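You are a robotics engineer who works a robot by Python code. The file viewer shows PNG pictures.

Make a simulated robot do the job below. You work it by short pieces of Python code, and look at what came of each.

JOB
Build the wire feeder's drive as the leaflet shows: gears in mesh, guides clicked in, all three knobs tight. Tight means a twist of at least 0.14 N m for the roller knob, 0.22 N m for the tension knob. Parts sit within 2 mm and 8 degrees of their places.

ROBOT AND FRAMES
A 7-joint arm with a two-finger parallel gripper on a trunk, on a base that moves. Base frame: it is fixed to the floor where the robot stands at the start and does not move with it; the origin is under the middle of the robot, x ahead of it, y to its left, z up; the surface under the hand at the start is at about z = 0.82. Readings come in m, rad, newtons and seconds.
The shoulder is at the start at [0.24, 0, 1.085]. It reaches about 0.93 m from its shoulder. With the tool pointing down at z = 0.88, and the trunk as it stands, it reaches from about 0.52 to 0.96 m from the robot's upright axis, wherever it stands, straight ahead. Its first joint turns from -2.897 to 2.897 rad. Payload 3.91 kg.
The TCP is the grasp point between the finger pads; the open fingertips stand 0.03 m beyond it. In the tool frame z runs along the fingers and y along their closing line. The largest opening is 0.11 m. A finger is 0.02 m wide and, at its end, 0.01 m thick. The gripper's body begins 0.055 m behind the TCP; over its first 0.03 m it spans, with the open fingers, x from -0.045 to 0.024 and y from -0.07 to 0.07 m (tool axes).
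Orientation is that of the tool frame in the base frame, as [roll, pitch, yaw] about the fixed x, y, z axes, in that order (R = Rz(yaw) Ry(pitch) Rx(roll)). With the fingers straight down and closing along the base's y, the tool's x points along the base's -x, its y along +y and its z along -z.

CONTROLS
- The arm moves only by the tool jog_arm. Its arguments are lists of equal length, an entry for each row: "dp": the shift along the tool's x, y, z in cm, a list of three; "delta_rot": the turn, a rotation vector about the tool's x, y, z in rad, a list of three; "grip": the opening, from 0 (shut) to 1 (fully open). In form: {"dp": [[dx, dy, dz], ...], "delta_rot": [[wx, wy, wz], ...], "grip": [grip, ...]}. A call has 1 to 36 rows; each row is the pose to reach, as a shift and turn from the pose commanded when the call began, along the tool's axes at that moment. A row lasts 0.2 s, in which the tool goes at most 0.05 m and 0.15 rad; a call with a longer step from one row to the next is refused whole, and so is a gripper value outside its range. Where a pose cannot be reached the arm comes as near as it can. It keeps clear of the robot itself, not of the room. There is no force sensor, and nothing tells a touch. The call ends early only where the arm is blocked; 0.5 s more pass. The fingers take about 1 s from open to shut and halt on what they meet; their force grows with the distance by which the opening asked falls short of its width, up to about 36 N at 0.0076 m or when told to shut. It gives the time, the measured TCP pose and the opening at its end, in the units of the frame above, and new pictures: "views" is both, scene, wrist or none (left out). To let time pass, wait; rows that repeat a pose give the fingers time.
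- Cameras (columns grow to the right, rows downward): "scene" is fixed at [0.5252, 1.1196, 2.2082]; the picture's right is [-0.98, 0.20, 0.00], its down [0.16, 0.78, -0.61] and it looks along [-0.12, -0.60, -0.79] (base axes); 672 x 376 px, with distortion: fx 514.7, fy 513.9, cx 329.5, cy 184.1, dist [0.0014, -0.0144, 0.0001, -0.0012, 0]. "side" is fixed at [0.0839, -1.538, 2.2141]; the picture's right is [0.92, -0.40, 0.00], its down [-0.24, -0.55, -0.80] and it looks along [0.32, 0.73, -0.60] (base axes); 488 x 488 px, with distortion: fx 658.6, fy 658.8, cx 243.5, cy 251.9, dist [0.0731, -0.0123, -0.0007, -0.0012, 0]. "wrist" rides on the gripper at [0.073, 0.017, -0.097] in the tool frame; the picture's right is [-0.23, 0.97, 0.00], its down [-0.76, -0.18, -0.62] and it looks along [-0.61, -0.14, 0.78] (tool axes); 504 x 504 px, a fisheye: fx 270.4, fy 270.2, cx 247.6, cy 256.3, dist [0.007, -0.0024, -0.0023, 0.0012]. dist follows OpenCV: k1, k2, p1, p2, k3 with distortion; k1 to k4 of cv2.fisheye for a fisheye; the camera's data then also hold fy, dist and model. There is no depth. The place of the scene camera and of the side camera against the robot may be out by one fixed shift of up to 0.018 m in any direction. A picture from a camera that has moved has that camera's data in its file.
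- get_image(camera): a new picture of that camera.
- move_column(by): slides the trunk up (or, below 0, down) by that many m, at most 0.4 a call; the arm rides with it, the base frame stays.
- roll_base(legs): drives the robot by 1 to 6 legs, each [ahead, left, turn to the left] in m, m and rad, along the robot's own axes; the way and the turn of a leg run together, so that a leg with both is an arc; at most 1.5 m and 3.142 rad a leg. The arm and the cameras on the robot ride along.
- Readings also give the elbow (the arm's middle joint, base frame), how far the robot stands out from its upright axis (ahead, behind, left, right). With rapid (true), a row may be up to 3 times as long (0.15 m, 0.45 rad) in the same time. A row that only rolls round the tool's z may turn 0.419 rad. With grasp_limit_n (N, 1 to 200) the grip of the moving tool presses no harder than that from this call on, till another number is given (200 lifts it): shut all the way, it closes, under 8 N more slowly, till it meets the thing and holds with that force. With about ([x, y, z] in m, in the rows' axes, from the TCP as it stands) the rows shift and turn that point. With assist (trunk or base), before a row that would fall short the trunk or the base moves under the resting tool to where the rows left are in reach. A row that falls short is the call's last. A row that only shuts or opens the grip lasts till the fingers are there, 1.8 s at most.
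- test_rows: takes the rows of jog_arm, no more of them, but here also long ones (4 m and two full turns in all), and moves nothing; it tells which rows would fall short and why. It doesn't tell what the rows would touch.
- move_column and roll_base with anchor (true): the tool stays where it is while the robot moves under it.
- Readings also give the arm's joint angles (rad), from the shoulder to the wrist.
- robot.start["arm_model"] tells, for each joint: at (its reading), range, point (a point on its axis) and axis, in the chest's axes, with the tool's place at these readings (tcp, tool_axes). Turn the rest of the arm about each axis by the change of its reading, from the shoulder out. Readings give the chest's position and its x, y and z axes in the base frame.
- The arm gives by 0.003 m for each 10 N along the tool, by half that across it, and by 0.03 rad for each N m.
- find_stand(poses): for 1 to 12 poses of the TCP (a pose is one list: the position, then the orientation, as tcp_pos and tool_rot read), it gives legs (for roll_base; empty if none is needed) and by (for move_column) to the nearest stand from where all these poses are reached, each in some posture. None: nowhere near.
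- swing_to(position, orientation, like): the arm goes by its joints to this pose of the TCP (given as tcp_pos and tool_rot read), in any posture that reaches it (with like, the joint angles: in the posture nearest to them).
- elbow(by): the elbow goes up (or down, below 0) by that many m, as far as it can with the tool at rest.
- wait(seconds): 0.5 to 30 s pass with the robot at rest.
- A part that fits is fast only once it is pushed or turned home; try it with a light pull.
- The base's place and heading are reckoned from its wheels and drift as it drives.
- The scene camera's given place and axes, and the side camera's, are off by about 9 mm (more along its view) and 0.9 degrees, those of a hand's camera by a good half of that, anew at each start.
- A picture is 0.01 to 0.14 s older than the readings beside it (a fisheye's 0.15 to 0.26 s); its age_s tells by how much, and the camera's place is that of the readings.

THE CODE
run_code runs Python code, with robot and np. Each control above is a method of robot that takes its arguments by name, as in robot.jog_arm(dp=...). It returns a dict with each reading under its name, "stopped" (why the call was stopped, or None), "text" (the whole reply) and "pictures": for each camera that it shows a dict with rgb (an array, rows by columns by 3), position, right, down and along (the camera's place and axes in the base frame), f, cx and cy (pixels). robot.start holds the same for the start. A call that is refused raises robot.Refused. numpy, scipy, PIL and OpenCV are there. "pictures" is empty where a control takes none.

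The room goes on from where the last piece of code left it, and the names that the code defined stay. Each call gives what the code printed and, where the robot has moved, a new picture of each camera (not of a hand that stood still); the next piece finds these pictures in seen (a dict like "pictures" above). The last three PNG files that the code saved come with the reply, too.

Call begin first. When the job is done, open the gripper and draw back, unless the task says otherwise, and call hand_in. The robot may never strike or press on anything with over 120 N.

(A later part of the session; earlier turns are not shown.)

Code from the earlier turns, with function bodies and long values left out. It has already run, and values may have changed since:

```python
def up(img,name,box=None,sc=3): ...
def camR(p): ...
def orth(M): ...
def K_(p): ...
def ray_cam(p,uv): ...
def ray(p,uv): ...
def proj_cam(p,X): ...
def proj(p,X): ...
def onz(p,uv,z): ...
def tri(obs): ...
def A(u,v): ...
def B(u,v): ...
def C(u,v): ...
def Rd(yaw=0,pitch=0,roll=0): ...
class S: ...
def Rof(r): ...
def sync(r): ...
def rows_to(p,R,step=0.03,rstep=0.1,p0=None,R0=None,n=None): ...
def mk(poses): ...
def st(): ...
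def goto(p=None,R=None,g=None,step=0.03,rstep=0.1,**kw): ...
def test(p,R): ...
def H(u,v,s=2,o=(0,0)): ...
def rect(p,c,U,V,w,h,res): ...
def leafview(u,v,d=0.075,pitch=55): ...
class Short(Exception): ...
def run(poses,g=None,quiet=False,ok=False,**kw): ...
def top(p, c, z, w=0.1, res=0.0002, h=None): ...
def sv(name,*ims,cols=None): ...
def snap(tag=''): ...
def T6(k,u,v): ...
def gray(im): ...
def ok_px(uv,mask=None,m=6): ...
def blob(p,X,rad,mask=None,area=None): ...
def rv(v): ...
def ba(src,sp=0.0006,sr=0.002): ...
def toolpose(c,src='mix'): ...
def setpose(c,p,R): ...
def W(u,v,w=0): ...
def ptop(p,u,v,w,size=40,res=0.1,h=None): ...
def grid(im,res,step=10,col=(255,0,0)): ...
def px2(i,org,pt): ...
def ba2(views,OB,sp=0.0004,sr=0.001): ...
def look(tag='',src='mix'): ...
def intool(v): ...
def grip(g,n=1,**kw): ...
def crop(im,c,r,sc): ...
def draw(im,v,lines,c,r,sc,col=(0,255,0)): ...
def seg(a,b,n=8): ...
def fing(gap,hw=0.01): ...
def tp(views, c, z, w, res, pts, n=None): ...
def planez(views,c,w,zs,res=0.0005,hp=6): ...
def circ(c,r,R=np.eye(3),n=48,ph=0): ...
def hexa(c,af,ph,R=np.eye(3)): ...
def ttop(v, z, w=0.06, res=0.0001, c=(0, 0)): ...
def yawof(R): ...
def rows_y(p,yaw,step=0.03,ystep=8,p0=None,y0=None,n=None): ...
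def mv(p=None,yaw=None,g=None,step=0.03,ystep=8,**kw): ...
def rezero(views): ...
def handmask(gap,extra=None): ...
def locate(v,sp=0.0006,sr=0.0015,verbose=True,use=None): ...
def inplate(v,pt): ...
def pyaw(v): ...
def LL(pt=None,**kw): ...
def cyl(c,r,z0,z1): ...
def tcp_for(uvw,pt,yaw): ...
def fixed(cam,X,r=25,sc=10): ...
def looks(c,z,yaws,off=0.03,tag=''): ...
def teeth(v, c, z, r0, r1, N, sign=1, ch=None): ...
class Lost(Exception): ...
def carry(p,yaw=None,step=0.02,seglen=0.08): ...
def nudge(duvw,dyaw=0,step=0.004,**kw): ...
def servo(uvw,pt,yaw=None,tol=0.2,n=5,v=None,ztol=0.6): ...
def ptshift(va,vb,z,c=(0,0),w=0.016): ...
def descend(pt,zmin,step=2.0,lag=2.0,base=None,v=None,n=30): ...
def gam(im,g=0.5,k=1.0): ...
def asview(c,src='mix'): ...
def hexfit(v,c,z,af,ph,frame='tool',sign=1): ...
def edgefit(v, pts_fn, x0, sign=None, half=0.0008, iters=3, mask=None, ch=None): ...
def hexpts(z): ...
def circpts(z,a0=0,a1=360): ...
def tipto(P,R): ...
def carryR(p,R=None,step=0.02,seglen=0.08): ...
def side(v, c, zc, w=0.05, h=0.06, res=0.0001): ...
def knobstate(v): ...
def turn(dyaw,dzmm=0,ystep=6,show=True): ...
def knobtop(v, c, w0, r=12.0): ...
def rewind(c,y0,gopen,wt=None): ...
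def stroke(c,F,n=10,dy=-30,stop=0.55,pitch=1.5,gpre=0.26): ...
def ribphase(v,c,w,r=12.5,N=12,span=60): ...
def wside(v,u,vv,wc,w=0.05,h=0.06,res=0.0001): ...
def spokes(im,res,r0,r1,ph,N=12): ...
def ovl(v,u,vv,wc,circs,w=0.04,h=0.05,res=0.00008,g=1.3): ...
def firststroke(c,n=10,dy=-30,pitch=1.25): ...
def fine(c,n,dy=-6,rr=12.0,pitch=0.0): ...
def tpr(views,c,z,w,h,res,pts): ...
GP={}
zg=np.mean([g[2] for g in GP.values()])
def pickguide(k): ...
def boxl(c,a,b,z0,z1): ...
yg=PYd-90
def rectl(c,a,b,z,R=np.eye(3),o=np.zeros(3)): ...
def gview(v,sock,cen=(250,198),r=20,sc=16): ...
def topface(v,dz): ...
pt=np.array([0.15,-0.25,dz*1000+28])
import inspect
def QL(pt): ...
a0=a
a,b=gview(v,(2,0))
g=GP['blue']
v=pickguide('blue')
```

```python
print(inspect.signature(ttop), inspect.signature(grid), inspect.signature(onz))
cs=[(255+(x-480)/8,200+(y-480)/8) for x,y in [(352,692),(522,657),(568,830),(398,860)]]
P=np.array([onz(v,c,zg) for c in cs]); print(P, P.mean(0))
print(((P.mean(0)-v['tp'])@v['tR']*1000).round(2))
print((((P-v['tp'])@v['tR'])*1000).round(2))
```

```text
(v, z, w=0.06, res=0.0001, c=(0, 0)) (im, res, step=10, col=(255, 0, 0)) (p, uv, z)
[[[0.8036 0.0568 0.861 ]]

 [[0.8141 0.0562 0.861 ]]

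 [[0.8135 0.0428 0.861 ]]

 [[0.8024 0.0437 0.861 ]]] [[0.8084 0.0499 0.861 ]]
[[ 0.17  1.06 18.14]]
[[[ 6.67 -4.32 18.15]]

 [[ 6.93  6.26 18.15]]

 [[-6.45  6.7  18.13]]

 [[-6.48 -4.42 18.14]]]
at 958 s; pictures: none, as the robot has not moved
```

```python
mv(S.p+np.array([0.001,0,0.0]),quiet=True)
r=grip(0.0); v1=look()
mv(S.p+np.array([0,0,0.008]),step=0.002); 
mv(S.p+np.array([0,0,0.03]),step=0.005); v2=look()
sv('a.png',crop(v1['rgb'],(255,200),45,7),crop(v2['rgb'],(255,200),45,7))
```

```text
t959 tcp [0.8092 0.0488 0.879 ] err mm [ 0.5 -1.8  2. ] deg [0.12 0.08 0.03] gap 0.0107 q [ 1.07  1.54 -1.68  1.99 -1.65  1.49 -0.56]
t961 tcp [0.8087 0.0487 0.8873] err mm [ 0.  -1.9  2.3] deg [0.12 0.08 0.03] gap 0.0107 q [ 1.07  1.55 -1.66  1.99 -1.63  1.5  -0.56]
t963 tcp [0.8083 0.0512 0.9171] err mm [-0.4  0.6  2.1] deg [ 0.11 -0.04  0.03] gap 0.0107 q [ 1.07  1.58 -1.61  2.   -1.57  1.53 -0.56]
at 963 s; pictures: scene, wrist, side, a.png
```

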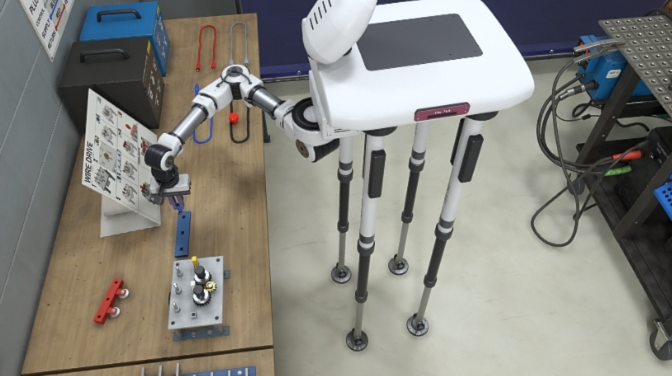

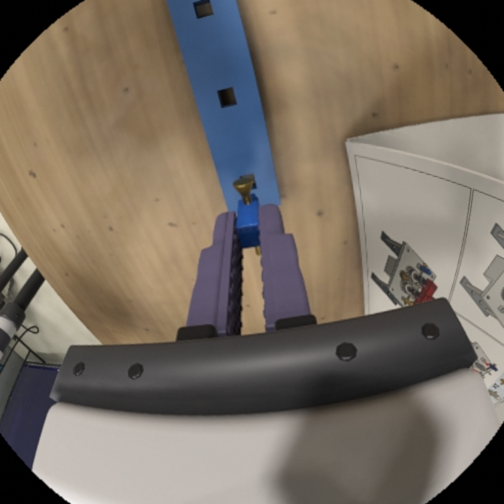

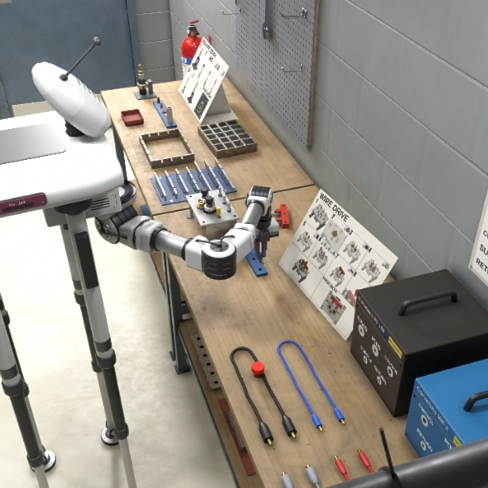

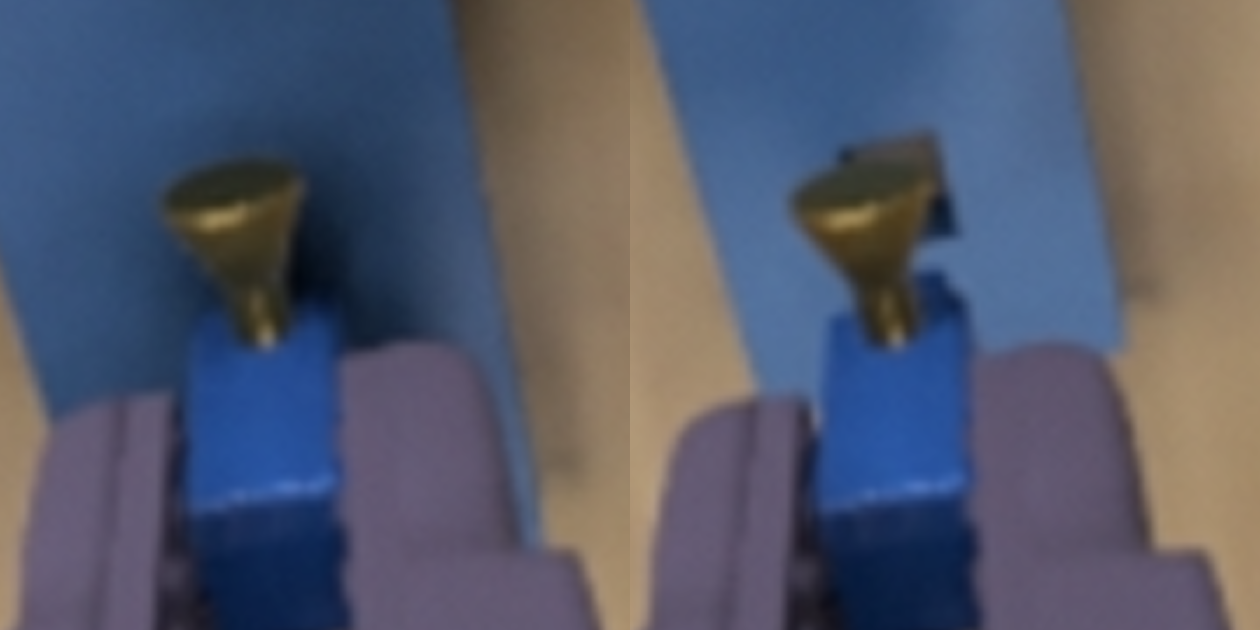

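```python
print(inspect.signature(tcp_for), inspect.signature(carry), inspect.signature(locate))
pt=np.array([0.2,-0.25,44.5]); S.held=0.0107
p=tcp_for((2,78,85),pt,yg); print(p)
carry([S.p[0]-0.02,S.p[1]+0.02,p[2]],yg,step=0.02)
carry(p,yg,step=0.025)
v=LL(pt)
```

```text
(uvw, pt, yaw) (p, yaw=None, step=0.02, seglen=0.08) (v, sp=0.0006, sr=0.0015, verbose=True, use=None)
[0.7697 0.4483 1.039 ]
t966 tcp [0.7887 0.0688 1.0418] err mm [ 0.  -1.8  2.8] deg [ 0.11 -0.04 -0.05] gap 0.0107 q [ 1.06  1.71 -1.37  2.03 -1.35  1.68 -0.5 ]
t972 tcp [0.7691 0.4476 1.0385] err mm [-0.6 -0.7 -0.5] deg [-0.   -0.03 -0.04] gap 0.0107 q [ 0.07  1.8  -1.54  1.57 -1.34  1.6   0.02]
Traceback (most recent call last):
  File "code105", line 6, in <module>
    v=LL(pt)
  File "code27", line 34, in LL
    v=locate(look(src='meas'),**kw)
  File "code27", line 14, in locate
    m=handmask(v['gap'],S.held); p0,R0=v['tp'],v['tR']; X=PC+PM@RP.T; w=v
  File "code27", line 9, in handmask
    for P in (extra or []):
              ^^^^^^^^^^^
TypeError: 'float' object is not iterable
at 972 s; pictures: scene, wrist, side
```

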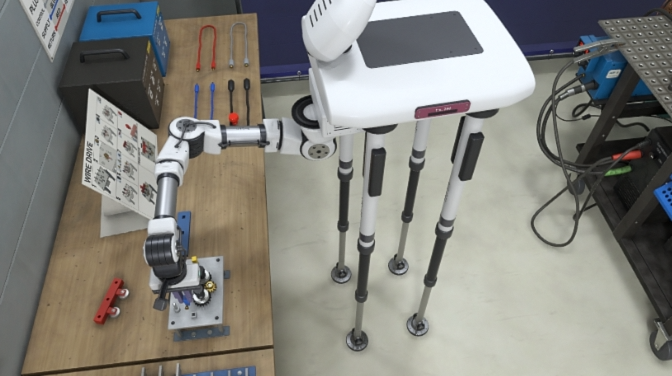

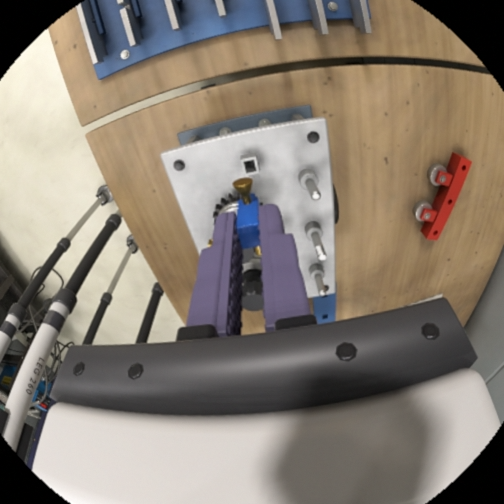

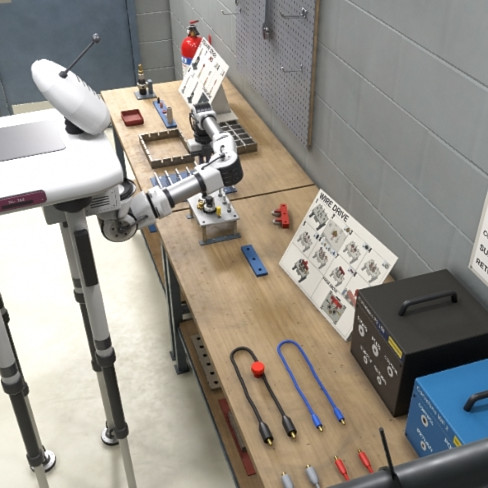

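```python
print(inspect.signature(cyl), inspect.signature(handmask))
S.held=[]
v=LL(pt)
e=np.array([2,78,60])-inplate(v,pt); nudge(e,step=0.012); v=LL(pt)
a,b=gview(v,(2,78),cen=(250,185),r=32,sc=10); sv('a.png',a,b)
```

```text
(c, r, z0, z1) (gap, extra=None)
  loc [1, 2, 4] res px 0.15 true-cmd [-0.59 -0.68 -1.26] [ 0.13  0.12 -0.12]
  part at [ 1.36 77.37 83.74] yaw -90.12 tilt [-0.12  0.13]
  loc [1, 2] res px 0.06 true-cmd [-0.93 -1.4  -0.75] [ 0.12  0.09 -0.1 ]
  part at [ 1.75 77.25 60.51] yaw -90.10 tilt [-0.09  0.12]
at 974 s; pictures: scene, wrist, side, a.png
```

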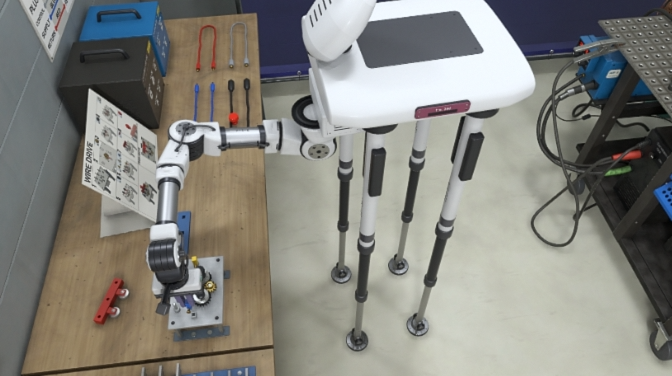

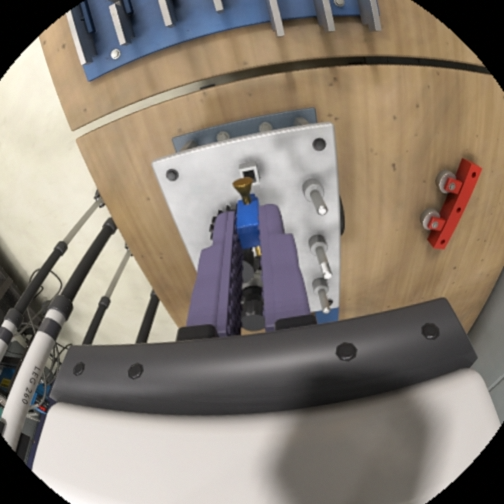

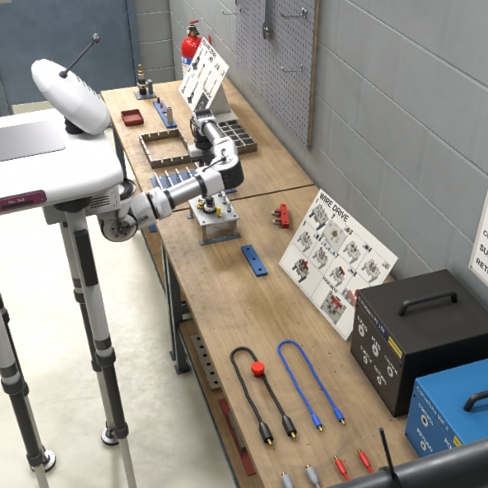

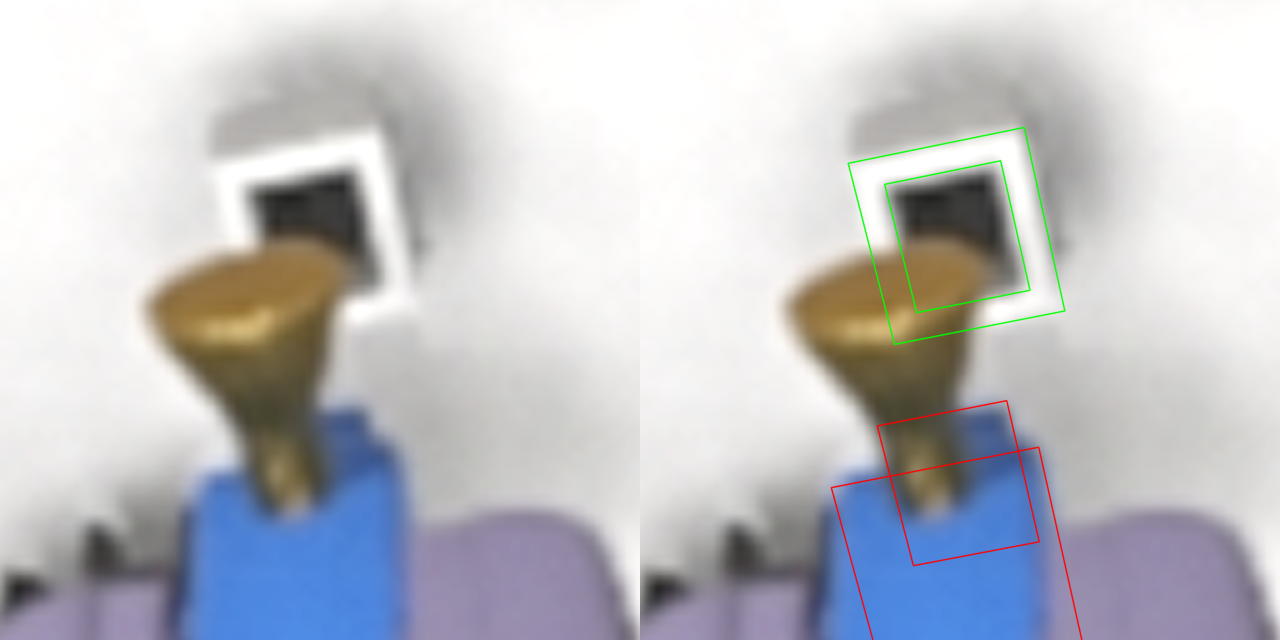

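```python
pt=np.array([-0.1,-0.25,44.5]); S.use=[0,1,2,3]
v=LL(pt)
e=np.array([2,78,38])-inplate(v,pt); nudge(e,step=0.008); v=LL(pt)
e=np.array([2,78,28])-inplate(v,pt); nudge(e,step=0.005); v=LL(pt)
v=servo((2,78,25.5),pt,-90,tol=0.45,n=3,ztol=1.0,v=v)
a,b=gview(v,(2,78)); sv('a.png',a,b)
```

```text
loc [1, 2] res px 0.06 true-cmd [-0.84 -1.43 -0.5 ] [ 0.12  0.09 -0.1 ]
  part at [ 1.84 76.93 60.76] yaw -90.10 tilt [-0.09  0.12]
  loc [1, 2] res px 0.07 true-cmd [-0.8  -1.86  0.09] [ 0.14  0.04 -0.13]
  part at [ 2.11 77.59 38.59] yaw -90.13 tilt [-0.04  0.14]
  loc [1, 2] res px 0.05 true-cmd [-0.38 -1.54  0.21] [ 0.11  0.04 -0.15]
  part at [ 2.4  78.33 28.12] yaw -90.15 tilt [-0.04  0.11]
  loc [1, 2] res px 0.07 true-cmd [ 0.06 -1.4  -0.33] [ 0.18  0.08 -0.29]
  part at [ 2.4  78.23 24.96] yaw -90.14 tilt [-0.08  0.18]
  loc [1, 2] res px 0.04 true-cmd [ 0.46 -1.09 -0.85] [0.12 0.05 0.07]
  part at [ 2.39 78.3  24.98] yaw -89.64 tilt [-0.05  0.12]
  loc [1, 2] res px 0.06 true-cmd [ 0.01 -0.58 -0.36] [ 0.09  0.1  -0.09]
  part at [ 1.48 78.44 25.99] yaw -90.16 tilt [-0.1   0.09]
at 980 s; pictures: scene, wrist, side, a.png
```

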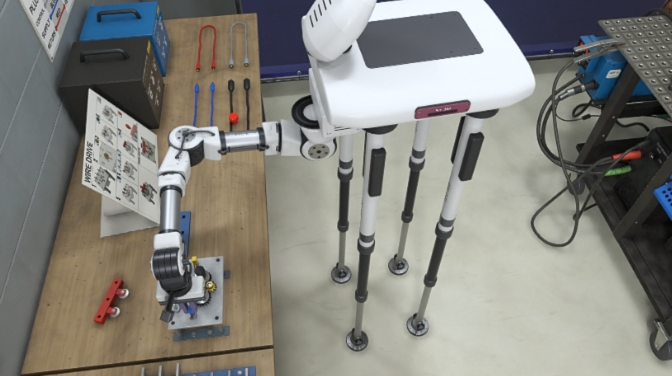

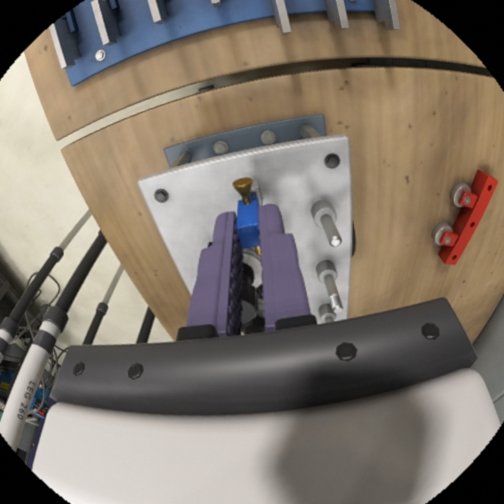

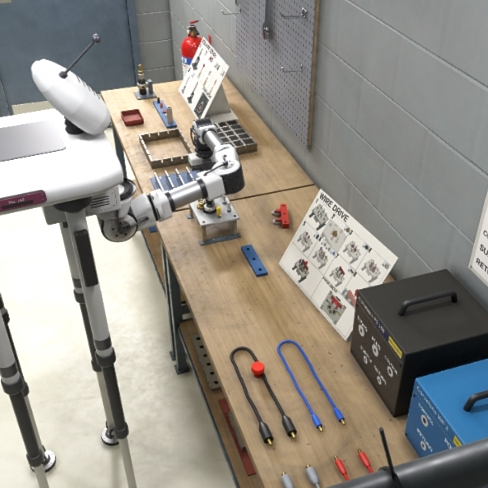

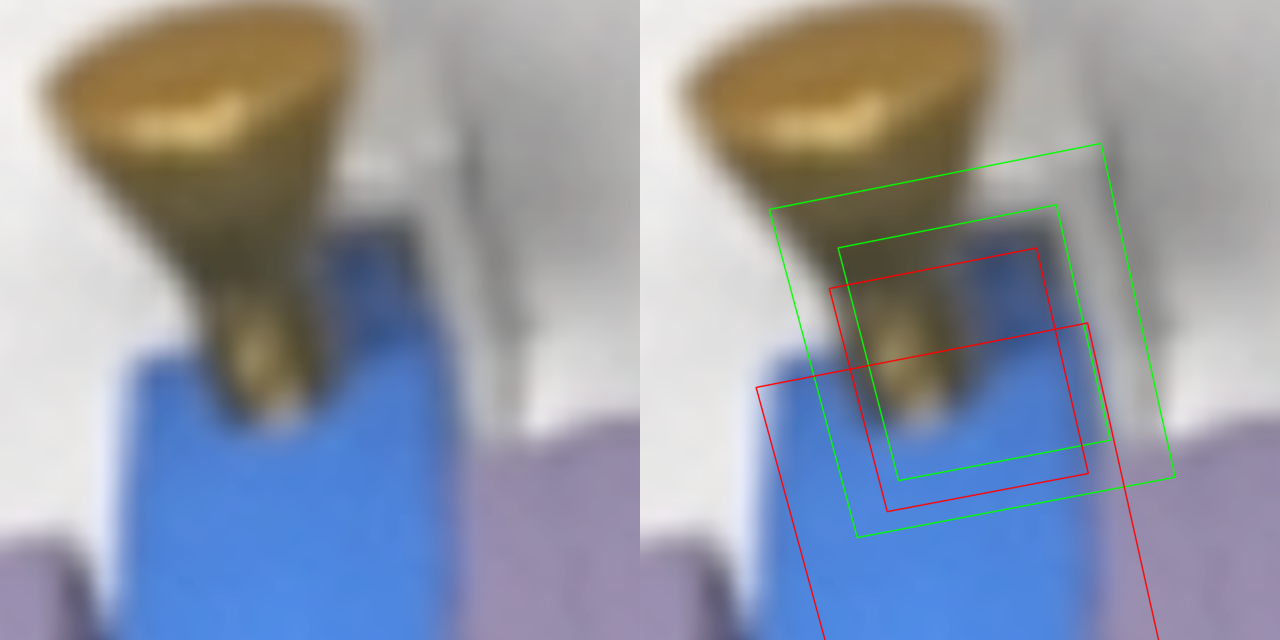

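```python
nudge((0.3,-0.2,0))
v=descend(pt,16.5,step=1.2,lag=2.2,base=-0.3)
a,b=gview(v,(2,78)); sv('a.png',a,b)
```

```text
loc [1, 2] res px 0.06 true-cmd [ 0.61 -0.68 -0.49] [ 0.17  0.04 -0.07]
  part at [ 2.42 78.25 25.86] yaw -90.14 tilt [-0.04  0.17]
  loc [1, 2] res px 0.08 true-cmd [ 0.62 -0.64 -0.38] [ 0.16  0.09 -0.07]
  part at [ 2.4  78.29 24.76] yaw -90.14 tilt [-0.09  0.16]
  loc [1, 2] res px 0.07 true-cmd [ 0.68 -0.54 -0.12] [ 0.15  0.12 -0.1 ]
  part at [ 2.42 78.38 23.82] yaw -90.17 tilt [-0.12  0.15]
  loc [1, 2] res px 0.06 true-cmd [ 0.56 -0.54 -0.02] [ 0.11  0.03 -0.04]
  part at [ 2.37 78.35 22.72] yaw -90.11 tilt [-0.03  0.11]
  loc [1, 2] res px 0.05 true-cmd [ 0.44 -0.74  0.75] [ 0.09 -0.03 -0.04]
  part at [ 2.32 78.12 22.29] yaw -90.11 tilt [0.03 0.09]
  loc [1, 2] res px 0.05 true-cmd [-0.32 -1.53 -0.19] [ 0.15 -0.01 -0.05]
  part at [ 1.61 77.33 20.16] yaw -90.12 tilt [0.01 0.15]
  loc [1, 2] res px 0.03 true-cmd [-0.34 -1.49 -0.  ] [ 0.14 -0.03  0.01]
  part at [ 1.6  77.35 19.14] yaw -90.06 tilt [0.03 0.14]
  loc [1, 2] res px 0.05 true-cmd [-0.24 -1.47  0.06] [ 0.13  0.05 -0.02]
  part at [ 1.63 77.37 18.01] yaw -90.09 tilt [-0.05  0.13]
  loc [1, 2] res px 0.05 true-cmd [-0.15 -1.41  0.28] [ 0.12  0.09 -0.06]
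  part at [ 1.69 77.42 17.02] yaw -90.13 tilt [-0.09  0.12]
  loc [1, 2] res px 0.03 true-cmd [ 0.08 -1.04 -1.35] [-0.09  0.11 -0.04]
  part at [ 1.88 77.64 14.2 ] yaw -90.12 tilt [-0.11 -0.09]
at 990 s; pictures: scene, wrist, side, a.png
```

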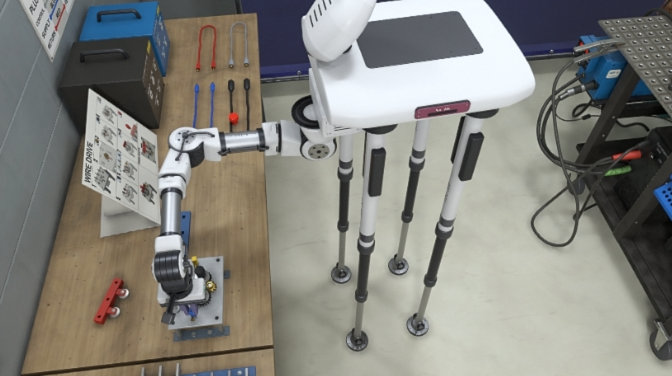

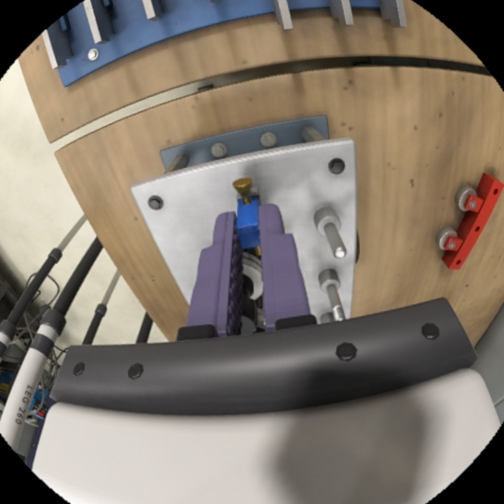

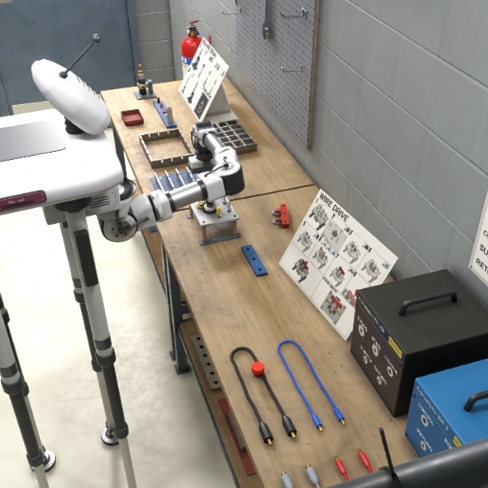

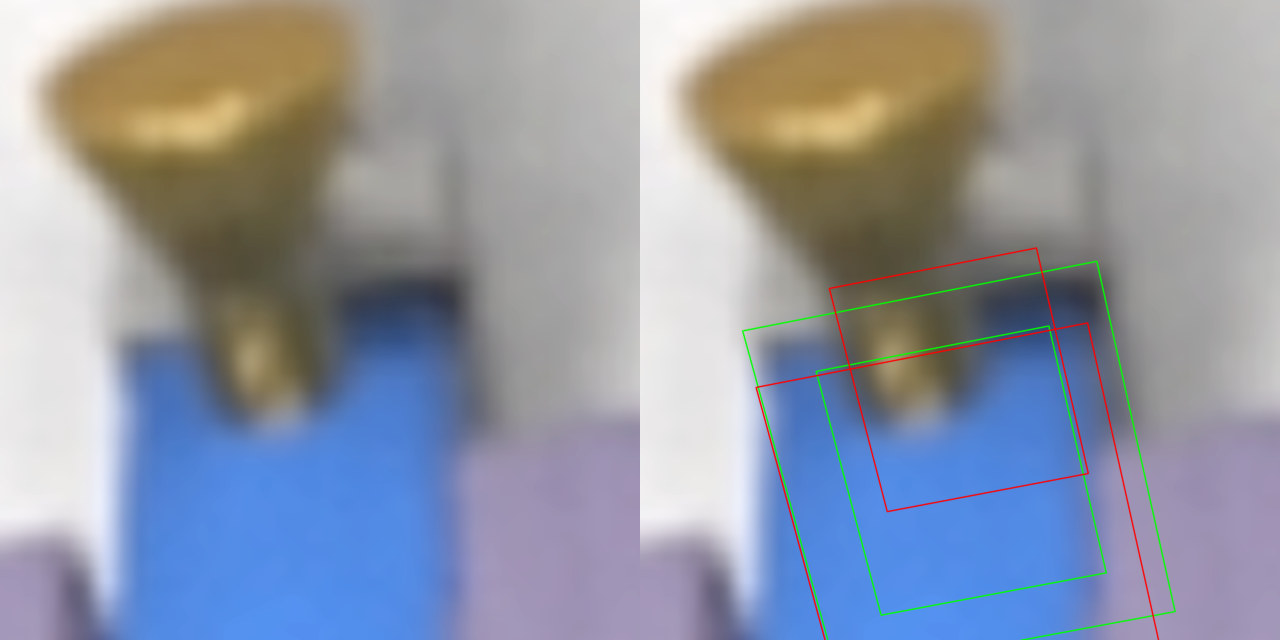

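```python
def rep(pt):
    v=QL(pt); lag=(v['tp'][2]-v['cp'][2])*1000
    print(inplate(v,pt).round(2),'lag %.2f'%lag,'tilt',np.degrees(v['tR'][:2,2]).round(2)); return v,lag
for d in [-3,-3,-3]:
    nudge((0,0,d)); v,lag=rep(pt)
nudge((0,0,7.5)); v,lag=rep(pt)
for i in range(3):
    nudge((0,0,0.9)); v,lag=rep(pt)
    if inplate(v,pt)[2]>15.3: break
```

```text
[ 1.85 77.65 14.2 ] lag 1.66 tilt [-0.02  0.02]
[ 1.88 77.65 14.16] lag 4.61 tilt [-0.01 -0.08]
[ 1.88 77.65 14.23] lag 7.68 tilt [0.09 0.05]
[ 1.9  77.65 14.18] lag 0.13 tilt [0.02 0.04]
[ 1.9  77.65 14.16] lag -0.79 tilt [-0.01  0.04]
[ 1.93 77.65 14.17] lag -1.68 tilt [-0.08  0.01]
[ 1.96 77.75 18.32] lag 1.57 tilt [-0.01  0.02]
at 997 s; pictures: scene, wrist, side
```

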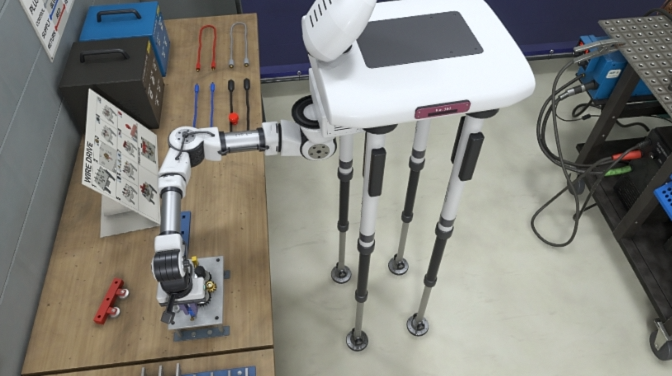

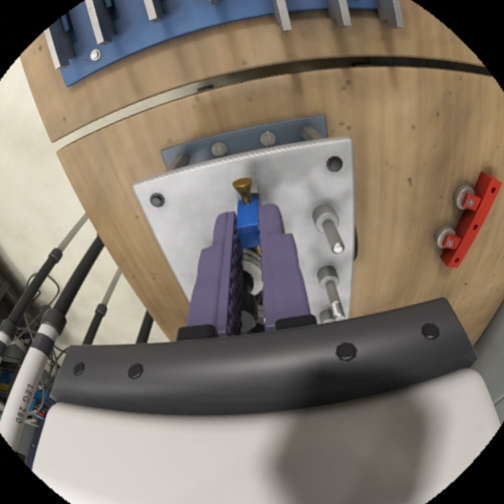

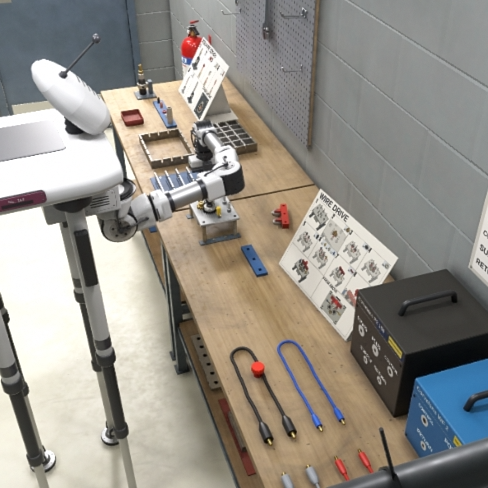

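```python
for d in [-1.5,-1.5,-1.5,-2,-2]:
    nudge((0,0,d)); v,lag=rep(pt)
nudge((0,0,lag)); v,lag=rep(pt)
nudge((0,0,0.9)); v,lag=rep(pt)
nudge((0,0,-1.4)); v,lag=rep(pt)
```

```text
[ 1.98 77.68 15.3 ] lag 0.06 tilt [-0.06 -0.06]
[ 1.91 77.73 14.29] lag 0.54 tilt [-0.02 -0.05]
[ 1.98 77.75 14.07] lag 1.82 tilt [0.01 0.02]
[ 1.96 77.77 14.04] lag 3.79 tilt [0.09 0.04]
[ 1.98 77.79 14.01] lag 5.76 tilt [0.09 0.04]
[ 1.9  77.77 14.15] lag 0.14 tilt [-0.04 -0.07]
[ 1.96 77.7  15.14] lag 0.23 tilt [-0.06 -0.05]
[ 1.92 77.71 14.11] lag 0.60 tilt [-0.02 -0.04]
at 1005 s; pictures: scene, wrist, side
```

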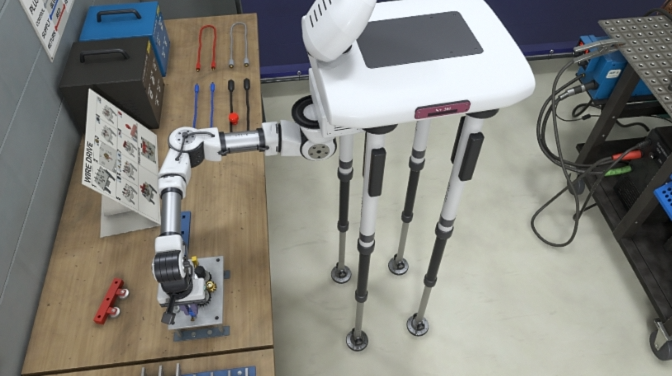

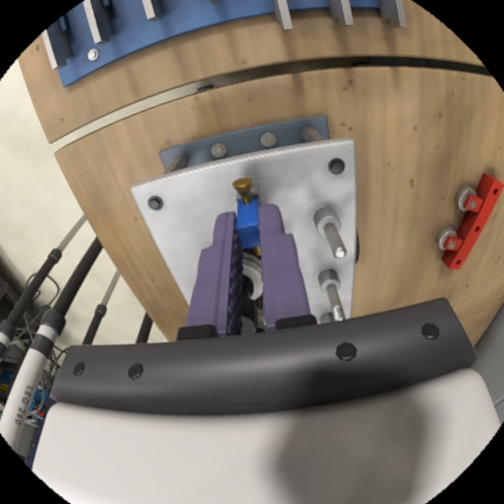

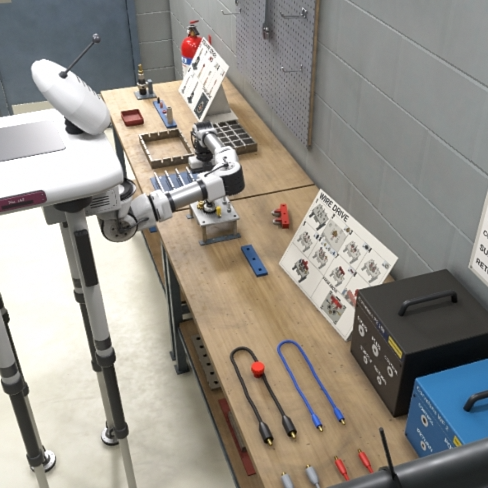

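```python
for d in [3,3,3,3]:
    nudge((0,0,d)); v,lag=rep(pt)
robot.wait(seconds=1.0)
v=servo((1.9,77.7,24.5),pt,-90,tol=0.45,n=2,ztol=1.5,v=v)
for i in range(14):
    nudge((0,0,-1.0)); v,lag=rep(pt)
    if lag>2.2: break
```

```text
[ 1.92 77.66 16.47] lag -0.04 tilt [-0.04 -0.06]
[ 1.59 77.75 19.44] lag -0.07 tilt [ 0.15 -0.08]
[ 1.45 77.79 23.39] lag 0.88 tilt [-0.02 -0.09]
[ 1.57 77.76 26.43] lag 0.92 tilt [-0.01 -0.09]
  loc [1, 2] res px 0.07 true-cmd [-0.59 -0.79  1.28] [-0.11  0.04 -0.24]
  part at [ 1.58 77.78 24.86] yaw -90.13 tilt [-0.04 -0.11]
[ 1.59 77.76 23.27] lag 0.69 tilt [ 0.   -0.13]
[ 1.62 77.81 22.25] lag 0.67 tilt [-0.07 -0.05]
[ 1.7  77.79 21.15] lag 0.57 tilt [-0.05 -0.07]
[ 1.66 77.81 20.09] lag 0.51 tilt [ 0.01 -0.08]
[ 1.67 77.8  18.63] lag 0.05 tilt [ 0.   -0.07]
[ 1.69 77.76 17.47] lag -0.11 tilt [-0.01 -0.13]
[ 1.69 77.78 17.57] lag 0.98 tilt [-0.02 -0.13]
[ 1.73 77.85 16.58] lag 1.00 tilt [-0.04 -0.06]
[ 1.7  77.85 15.47] lag 0.89 tilt [-0.03 -0.14]
[ 1.8  77.82 14.15] lag 0.57 tilt [-0.04 -0.1 ]
[ 1.8  77.79 14.07] lag 1.49 tilt [-0.02 -0.03]
[ 1.91 77.67 14.23] lag 2.64 tilt [-0.01 -0.02]
at 1022 s; pictures: scene, wrist, side
```

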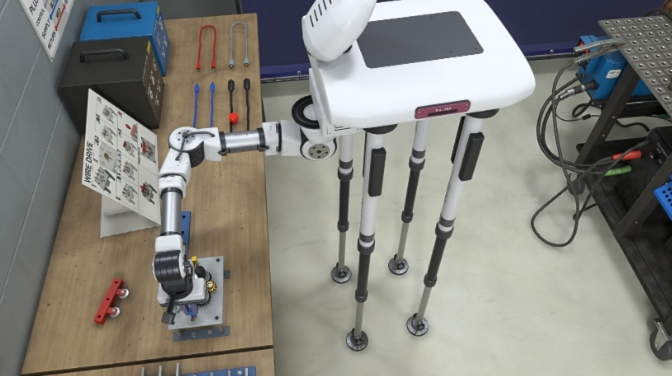

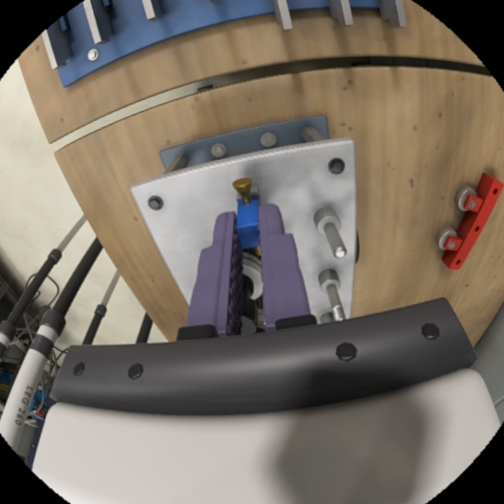

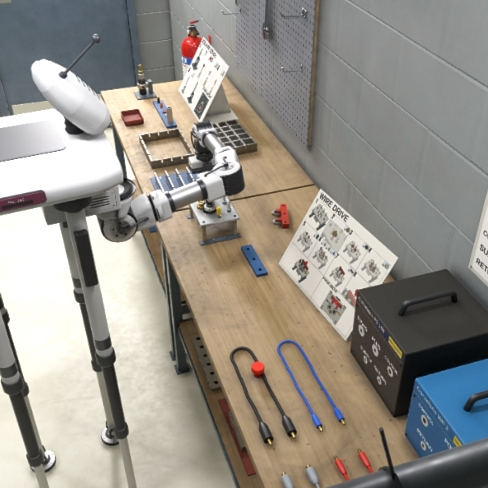

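```python
for d in [-2,-2]:
    nudge((0,0,d)); v,lag=rep(pt)
nudge((0,0,lag)); v,lag=rep(pt)
for i in range(2):
    nudge((0,0,0.65)); v,lag=rep(pt)
nudge((0,0,-1.6)); v,lag=rep(pt)
```

```text
[ 1.89 77.7  14.28] lag 4.69 tilt [ 0.06 -0.  ]
[ 1.91 77.67 14.25] lag 6.67 tilt [-0.    0.02]
[ 1.93 77.67 14.19] lag -0.06 tilt [-0.04 -0.04]
[ 1.92 77.66 14.17] lag -0.72 tilt [-0.04  0.02]
[ 1.92 77.66 14.2 ] lag -1.35 tilt [-0.04  0.02]
[ 1.92 77.65 14.18] lag 0.23 tilt [-0.03  0.03]
at 1027 s; pictures: scene, wrist, side
```

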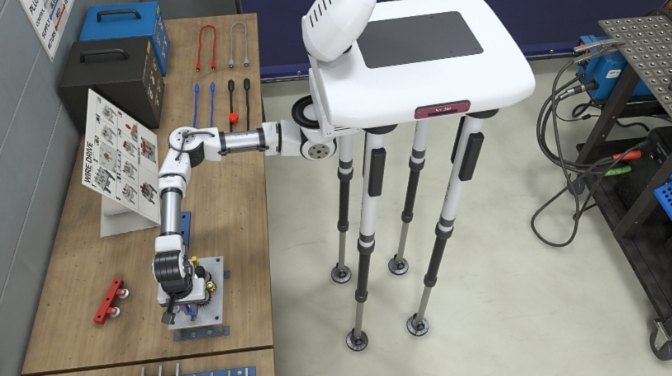

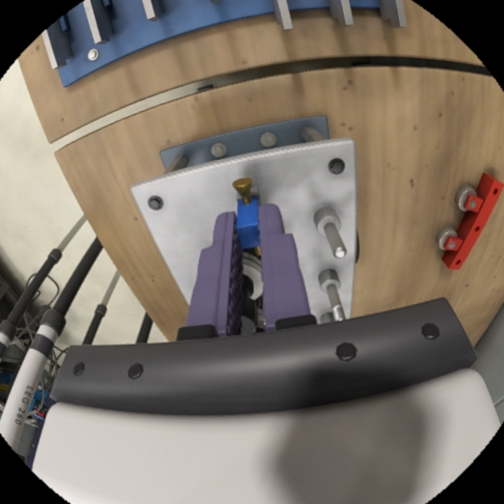

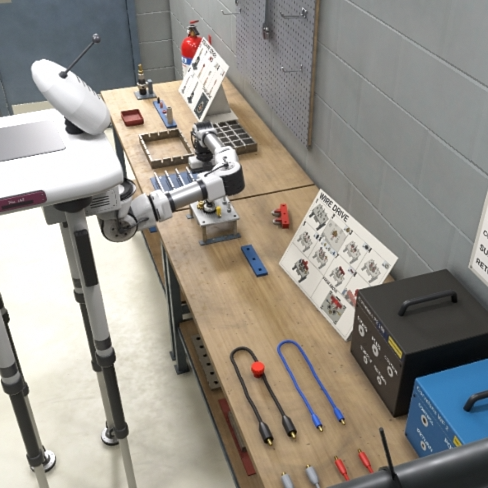

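```python
grip(0.19,quiet=True)
nudge((0,0,20),step=0.006); nudge((0,0,25),step=0.015)
ptw=np.array([0.15,-0.25,45.4])
mv(tcp_for((2,0,60),ptw,yg),yg,g=0.17,quiet=True)
v=servo((2,0,45),ptw,-90,tol=0.6,n=2,ztol=2)
a=crop(v['rgb'],(250,205),45,7)
v=servo((2,0,30),ptw,-90,tol=0.6,n=2,ztol=2,v=v)
sv('a.png',a,crop(v['rgb'],(250,205),45,7))
```

```text
loc [1, 2] res px 0.02 true-cmd [-1.17 -0.97  0.55] [-0.3  -0.03 -0.08]
  part at [ 0.95 -1.29 60.55] yaw -90.08 tilt [ 0.03 -0.3 ]
  loc [1, 2] res px 0.04 true-cmd [-0.32 -0.77  1.13] [-0.32  0.05 -0.18]
  part at [ 2.77  0.25 45.58] yaw -90.09 tilt [-0.05 -0.31]
  loc [1, 2] res px 0.04 true-cmd [ 0.28 -0.61  0.72] [-0.32 -0.02  0.21]
  part at [ 2.64  0.2  44.59] yaw -89.61 tilt [ 0.02 -0.32]
  loc [1, 2] res px 0.03 true-cmd [-0.12 -0.07  0.15] [-0.31  0.04  0.09]
  part at [ 1.51  0.52 29.44] yaw -90.12 tilt [-0.04 -0.31]
  loc [1, 2] res px 0.03 true-cmd [ 0.19 -0.7   0.7 ] [-0.31 -0.   -0.03]
  part at [ 2.4  -0.61 30.55] yaw -90.13 tilt [ 0.   -0.31]
at 1037 s; pictures: scene, wrist, side, a.png
```

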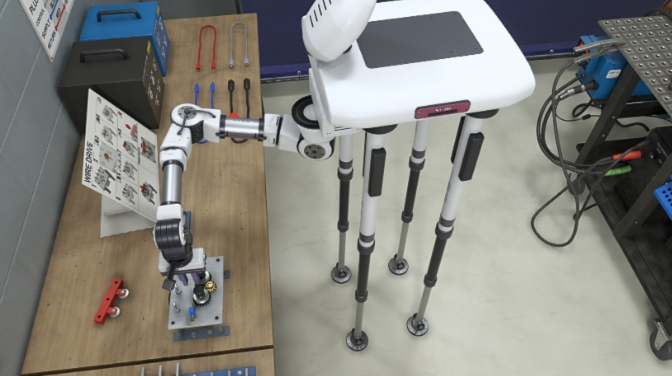

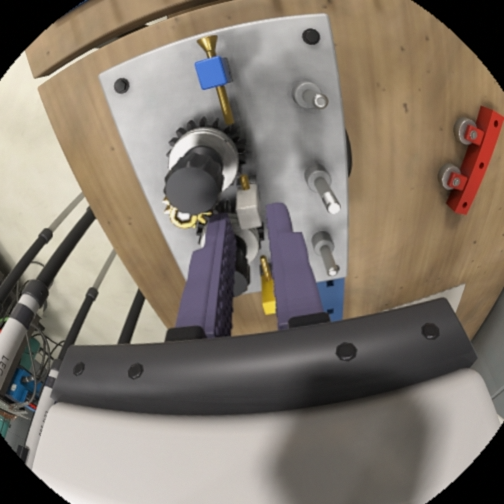

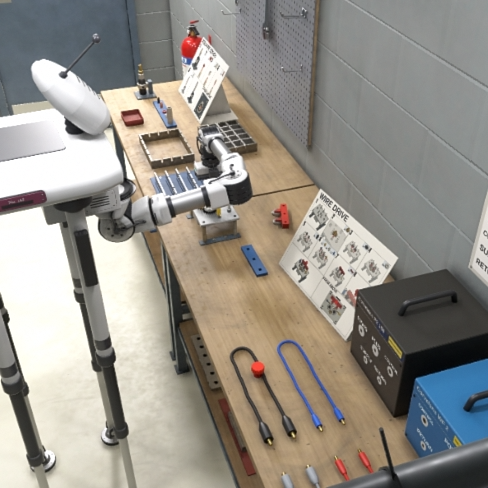

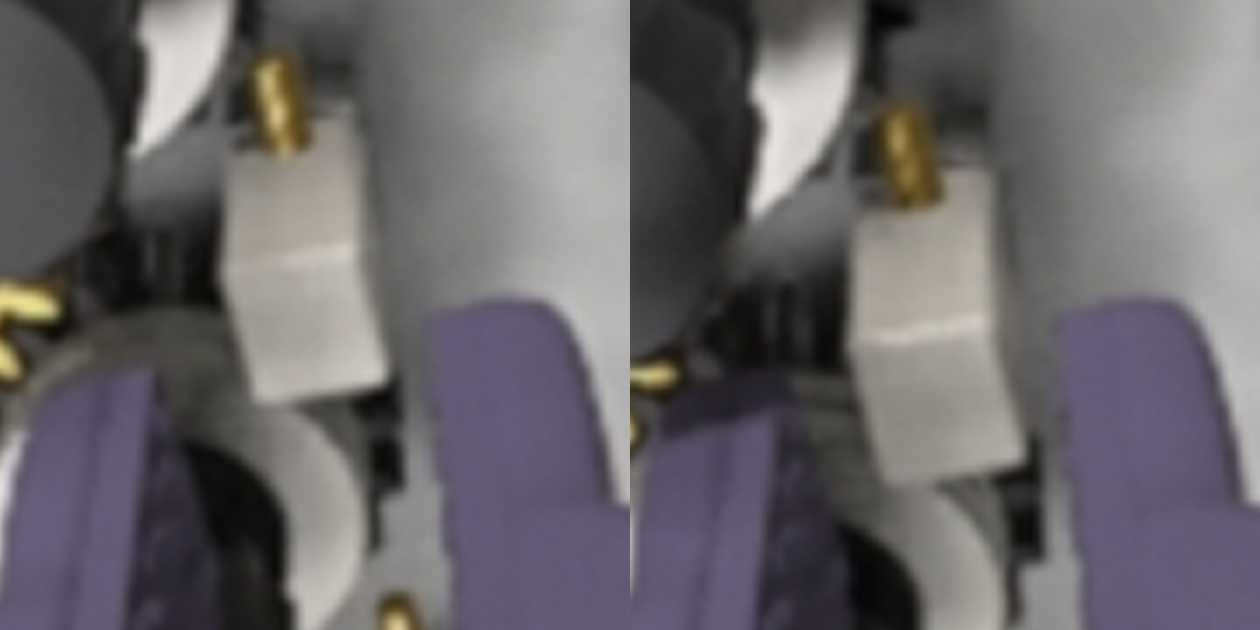

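```python
def retest(sock,ptw):
    v=servo((sock[0],sock[1],16),ptw,-90,tol=0.5,n=2,ztol=1.2)
    base=(v['tp'][2]-v['cp'][2])*1000; print('base',base)
    grip(0.0); v,lag=rep(ptw); z0=inplate(v,ptw)[2]
    nudge((0,0,-1.5)); v,lag=rep(ptw)
    nudge((0,0,lag-0.3)); v,lag=rep(ptw)
    for i in range(3):
        nudge((0,0,0.55)); v,lag=rep(ptw)
    print('moved',inplate(v,ptw)[2]-z0)
    nudge((0,0,lag-0.5)); v,lag=rep(ptw)
    return v
v=retest((2,0),ptw)
```

```text
loc [1, 2] res px 0.02 true-cmd [ 0.18 -0.73  0.62] [-0.32 -0.   -0.04]
  part at [ 2.39 -0.64 30.47] yaw -90.13 tilt [ 0.   -0.32]
  loc [1, 2] res px 0.02 true-cmd [ 0.25 -0.68  1.09] [-0.37  0.05 -0.17]
  part at [ 2.04  0.01 16.47] yaw -90.13 tilt [-0.05 -0.37]
base 1.0937756414033384
t1040 tcp [0.7646 0.3706 0.9718] err mm [ 1.3 -1.   1.6] deg [-0.23  0.04 -0.26] gap 0.0109 q [ 0.29  1.73 -1.6   1.82 -1.43  1.51  0.04]
[ 1.91 -0.   16.49] lag 1.11 tilt [ 0.05 -0.38]
[ 1.94 -0.01 16.46] lag 2.58 tilt [ 0.03 -0.34]
[ 1.96  0.   16.47] lag 0.31 tilt [-0.02 -0.38]
[ 1.96  0.01 16.46] lag -0.25 tilt [-0.03 -0.38]
[ 1.96  0.01 16.46] lag -0.81 tilt [-0.03 -0.38]
[ 1.96  0.   16.45] lag -1.36 tilt [-0.04 -0.38]
moved -0.037794834731762705
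[ 1.95  0.01 16.46] lag 0.50 tilt [-0.03 -0.38]
at 1046 s; pictures: scene, wrist, side
```

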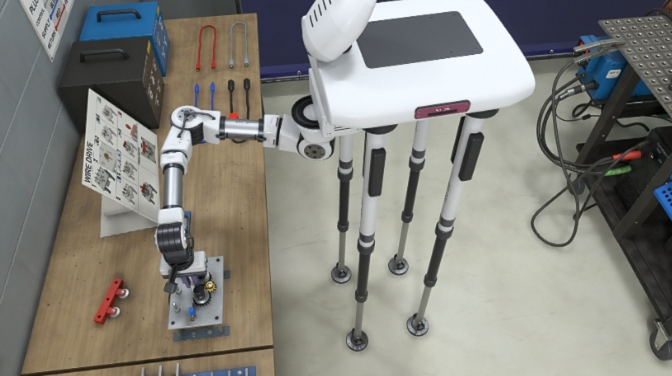

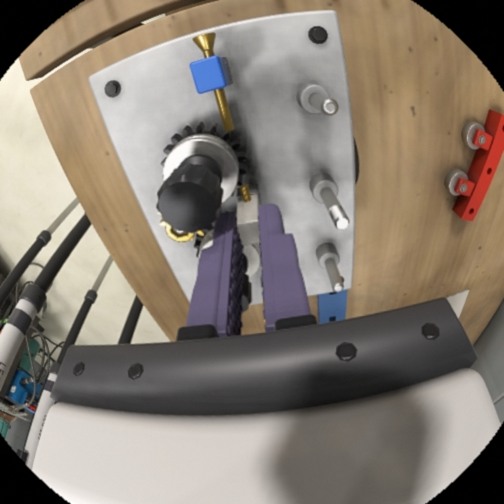

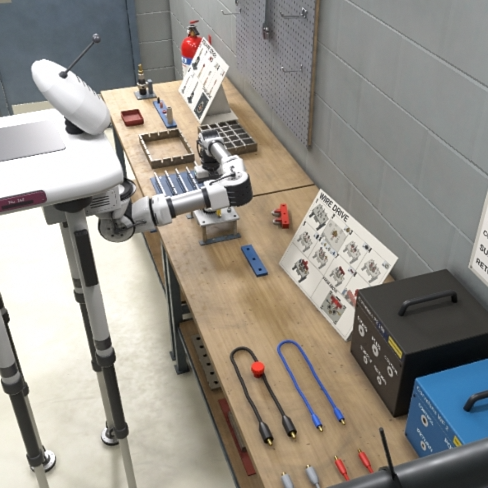

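```python
grip(0.17,quiet=True)
nudge((0,0,20),step=0.006); nudge((0,0,25),step=0.015)
mv(tcp_for((2,-78,60),ptw,yg),yg,g=0.19,quiet=True)
v=servo((2,-78,32),ptw,-90,tol=0.6,n=2,ztol=2)
sv('a.png',crop(v['rgb'],(250,205),45,7))
```

```text
loc [0, 3] res px 0.07 true-cmd [ 0.43 -1.19  1.54] [-0.02 -0.25 -0.21]
  part at [  2.73 -79.15  61.54] yaw -90.21 tilt [ 0.25 -0.02]
  loc [0, 3] res px 0.05 true-cmd [-0.51 -0.61  1.01] [-0.07 -0.25  0.07]
  part at [  1.02 -77.54  31.47] yaw -89.72 tilt [ 0.25 -0.07]
  loc [0, 3] res px 0.05 true-cmd [-0.52 -0.27  0.68] [-0.07 -0.3  -0.13]
  part at [  2.   -77.65  31.66] yaw -90.20 tilt [ 0.3  -0.07]
at 1054 s; pictures: scene, wrist, side, a.png
```

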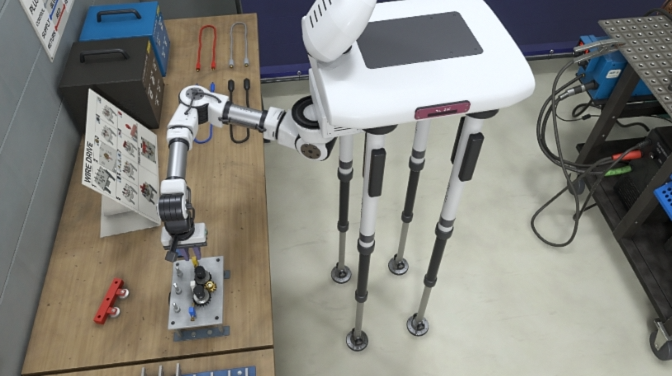

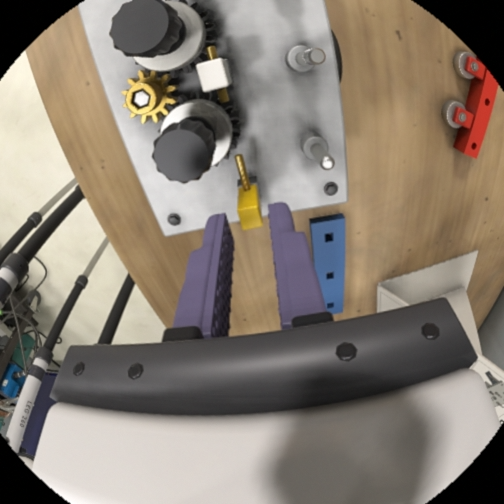

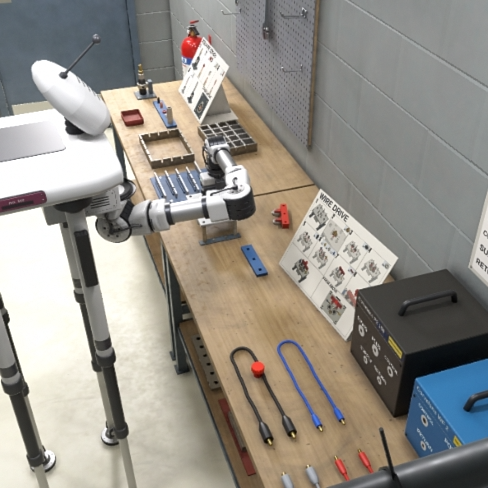

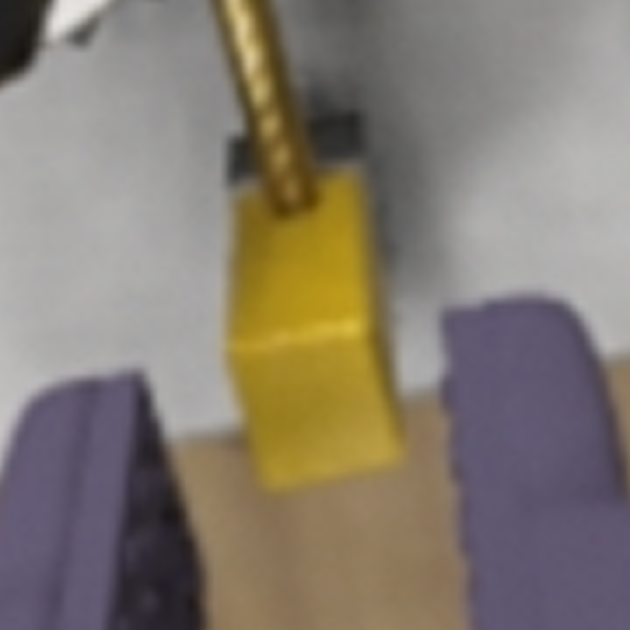

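```python
def retest(sock,ptw,pull=1.8):
    v=servo((sock[0],sock[1],16),ptw,-90,tol=0.5,n=2,ztol=1.2)
    base=(v['tp'][2]-v['cp'][2])*1000; print('base',base)
    grip(0.0); v,lag=rep(ptw); z0=inplate(v,ptw)[2]
    nudge((0,0,-1.5)); v,lag=rep(ptw)
    nudge((0,0,lag-base)); v,lag=rep(ptw)
    for i in range(2):
        nudge((0,0,pull/2)); v,lag=rep(ptw)
    print('moved',inplate(v,ptw)[2]-z0)
    nudge((0,0,lag-base)); v,lag=rep(ptw)
    return v
v=retest((2,-78),ptw)
```

```text
loc [0, 3] res px 0.04 true-cmd [-0.52 -0.28  0.65] [-0.07 -0.3  -0.12]
  part at [  2.   -77.66  31.64] yaw -90.19 tilt [ 0.3  -0.07]
  loc [0, 3] res px 0.06 true-cmd [-0.42 -0.22  1.71] [-0.04 -0.23 -0.35]
  part at [  2.04 -77.92  17.06] yaw -90.24 tilt [ 0.23 -0.04]
base 1.7070365353407668
t1056 tcp [0.7561 0.2923 0.9717] err mm [-1.5 -0.9  1.5] deg [-0.14 -0.31  0.29] gap 0.0105 q [ 0.51  1.72 -1.57  1.99 -1.44  1.51 -0.02]
[  1.99 -77.88  17.12] lag 1.77 tilt [ 0.32 -0.07]
[  2.   -77.9   17.08] lag 3.23 tilt [ 0.35 -0.04]
[  1.98 -77.91  17.09] lag 1.72 tilt [ 0.34 -0.04]
[  1.98 -77.88  17.11] lag 0.83 tilt [ 0.32 -0.07]
[  2.01 -77.9   17.06] lag -0.11 tilt [ 0.25 -0.07]
moved -0.06020486451186002
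[  1.97 -77.95  17.09] lag 1.73 tilt [0.35 0.09]
at 1061 s; pictures: scene, wrist, side
```

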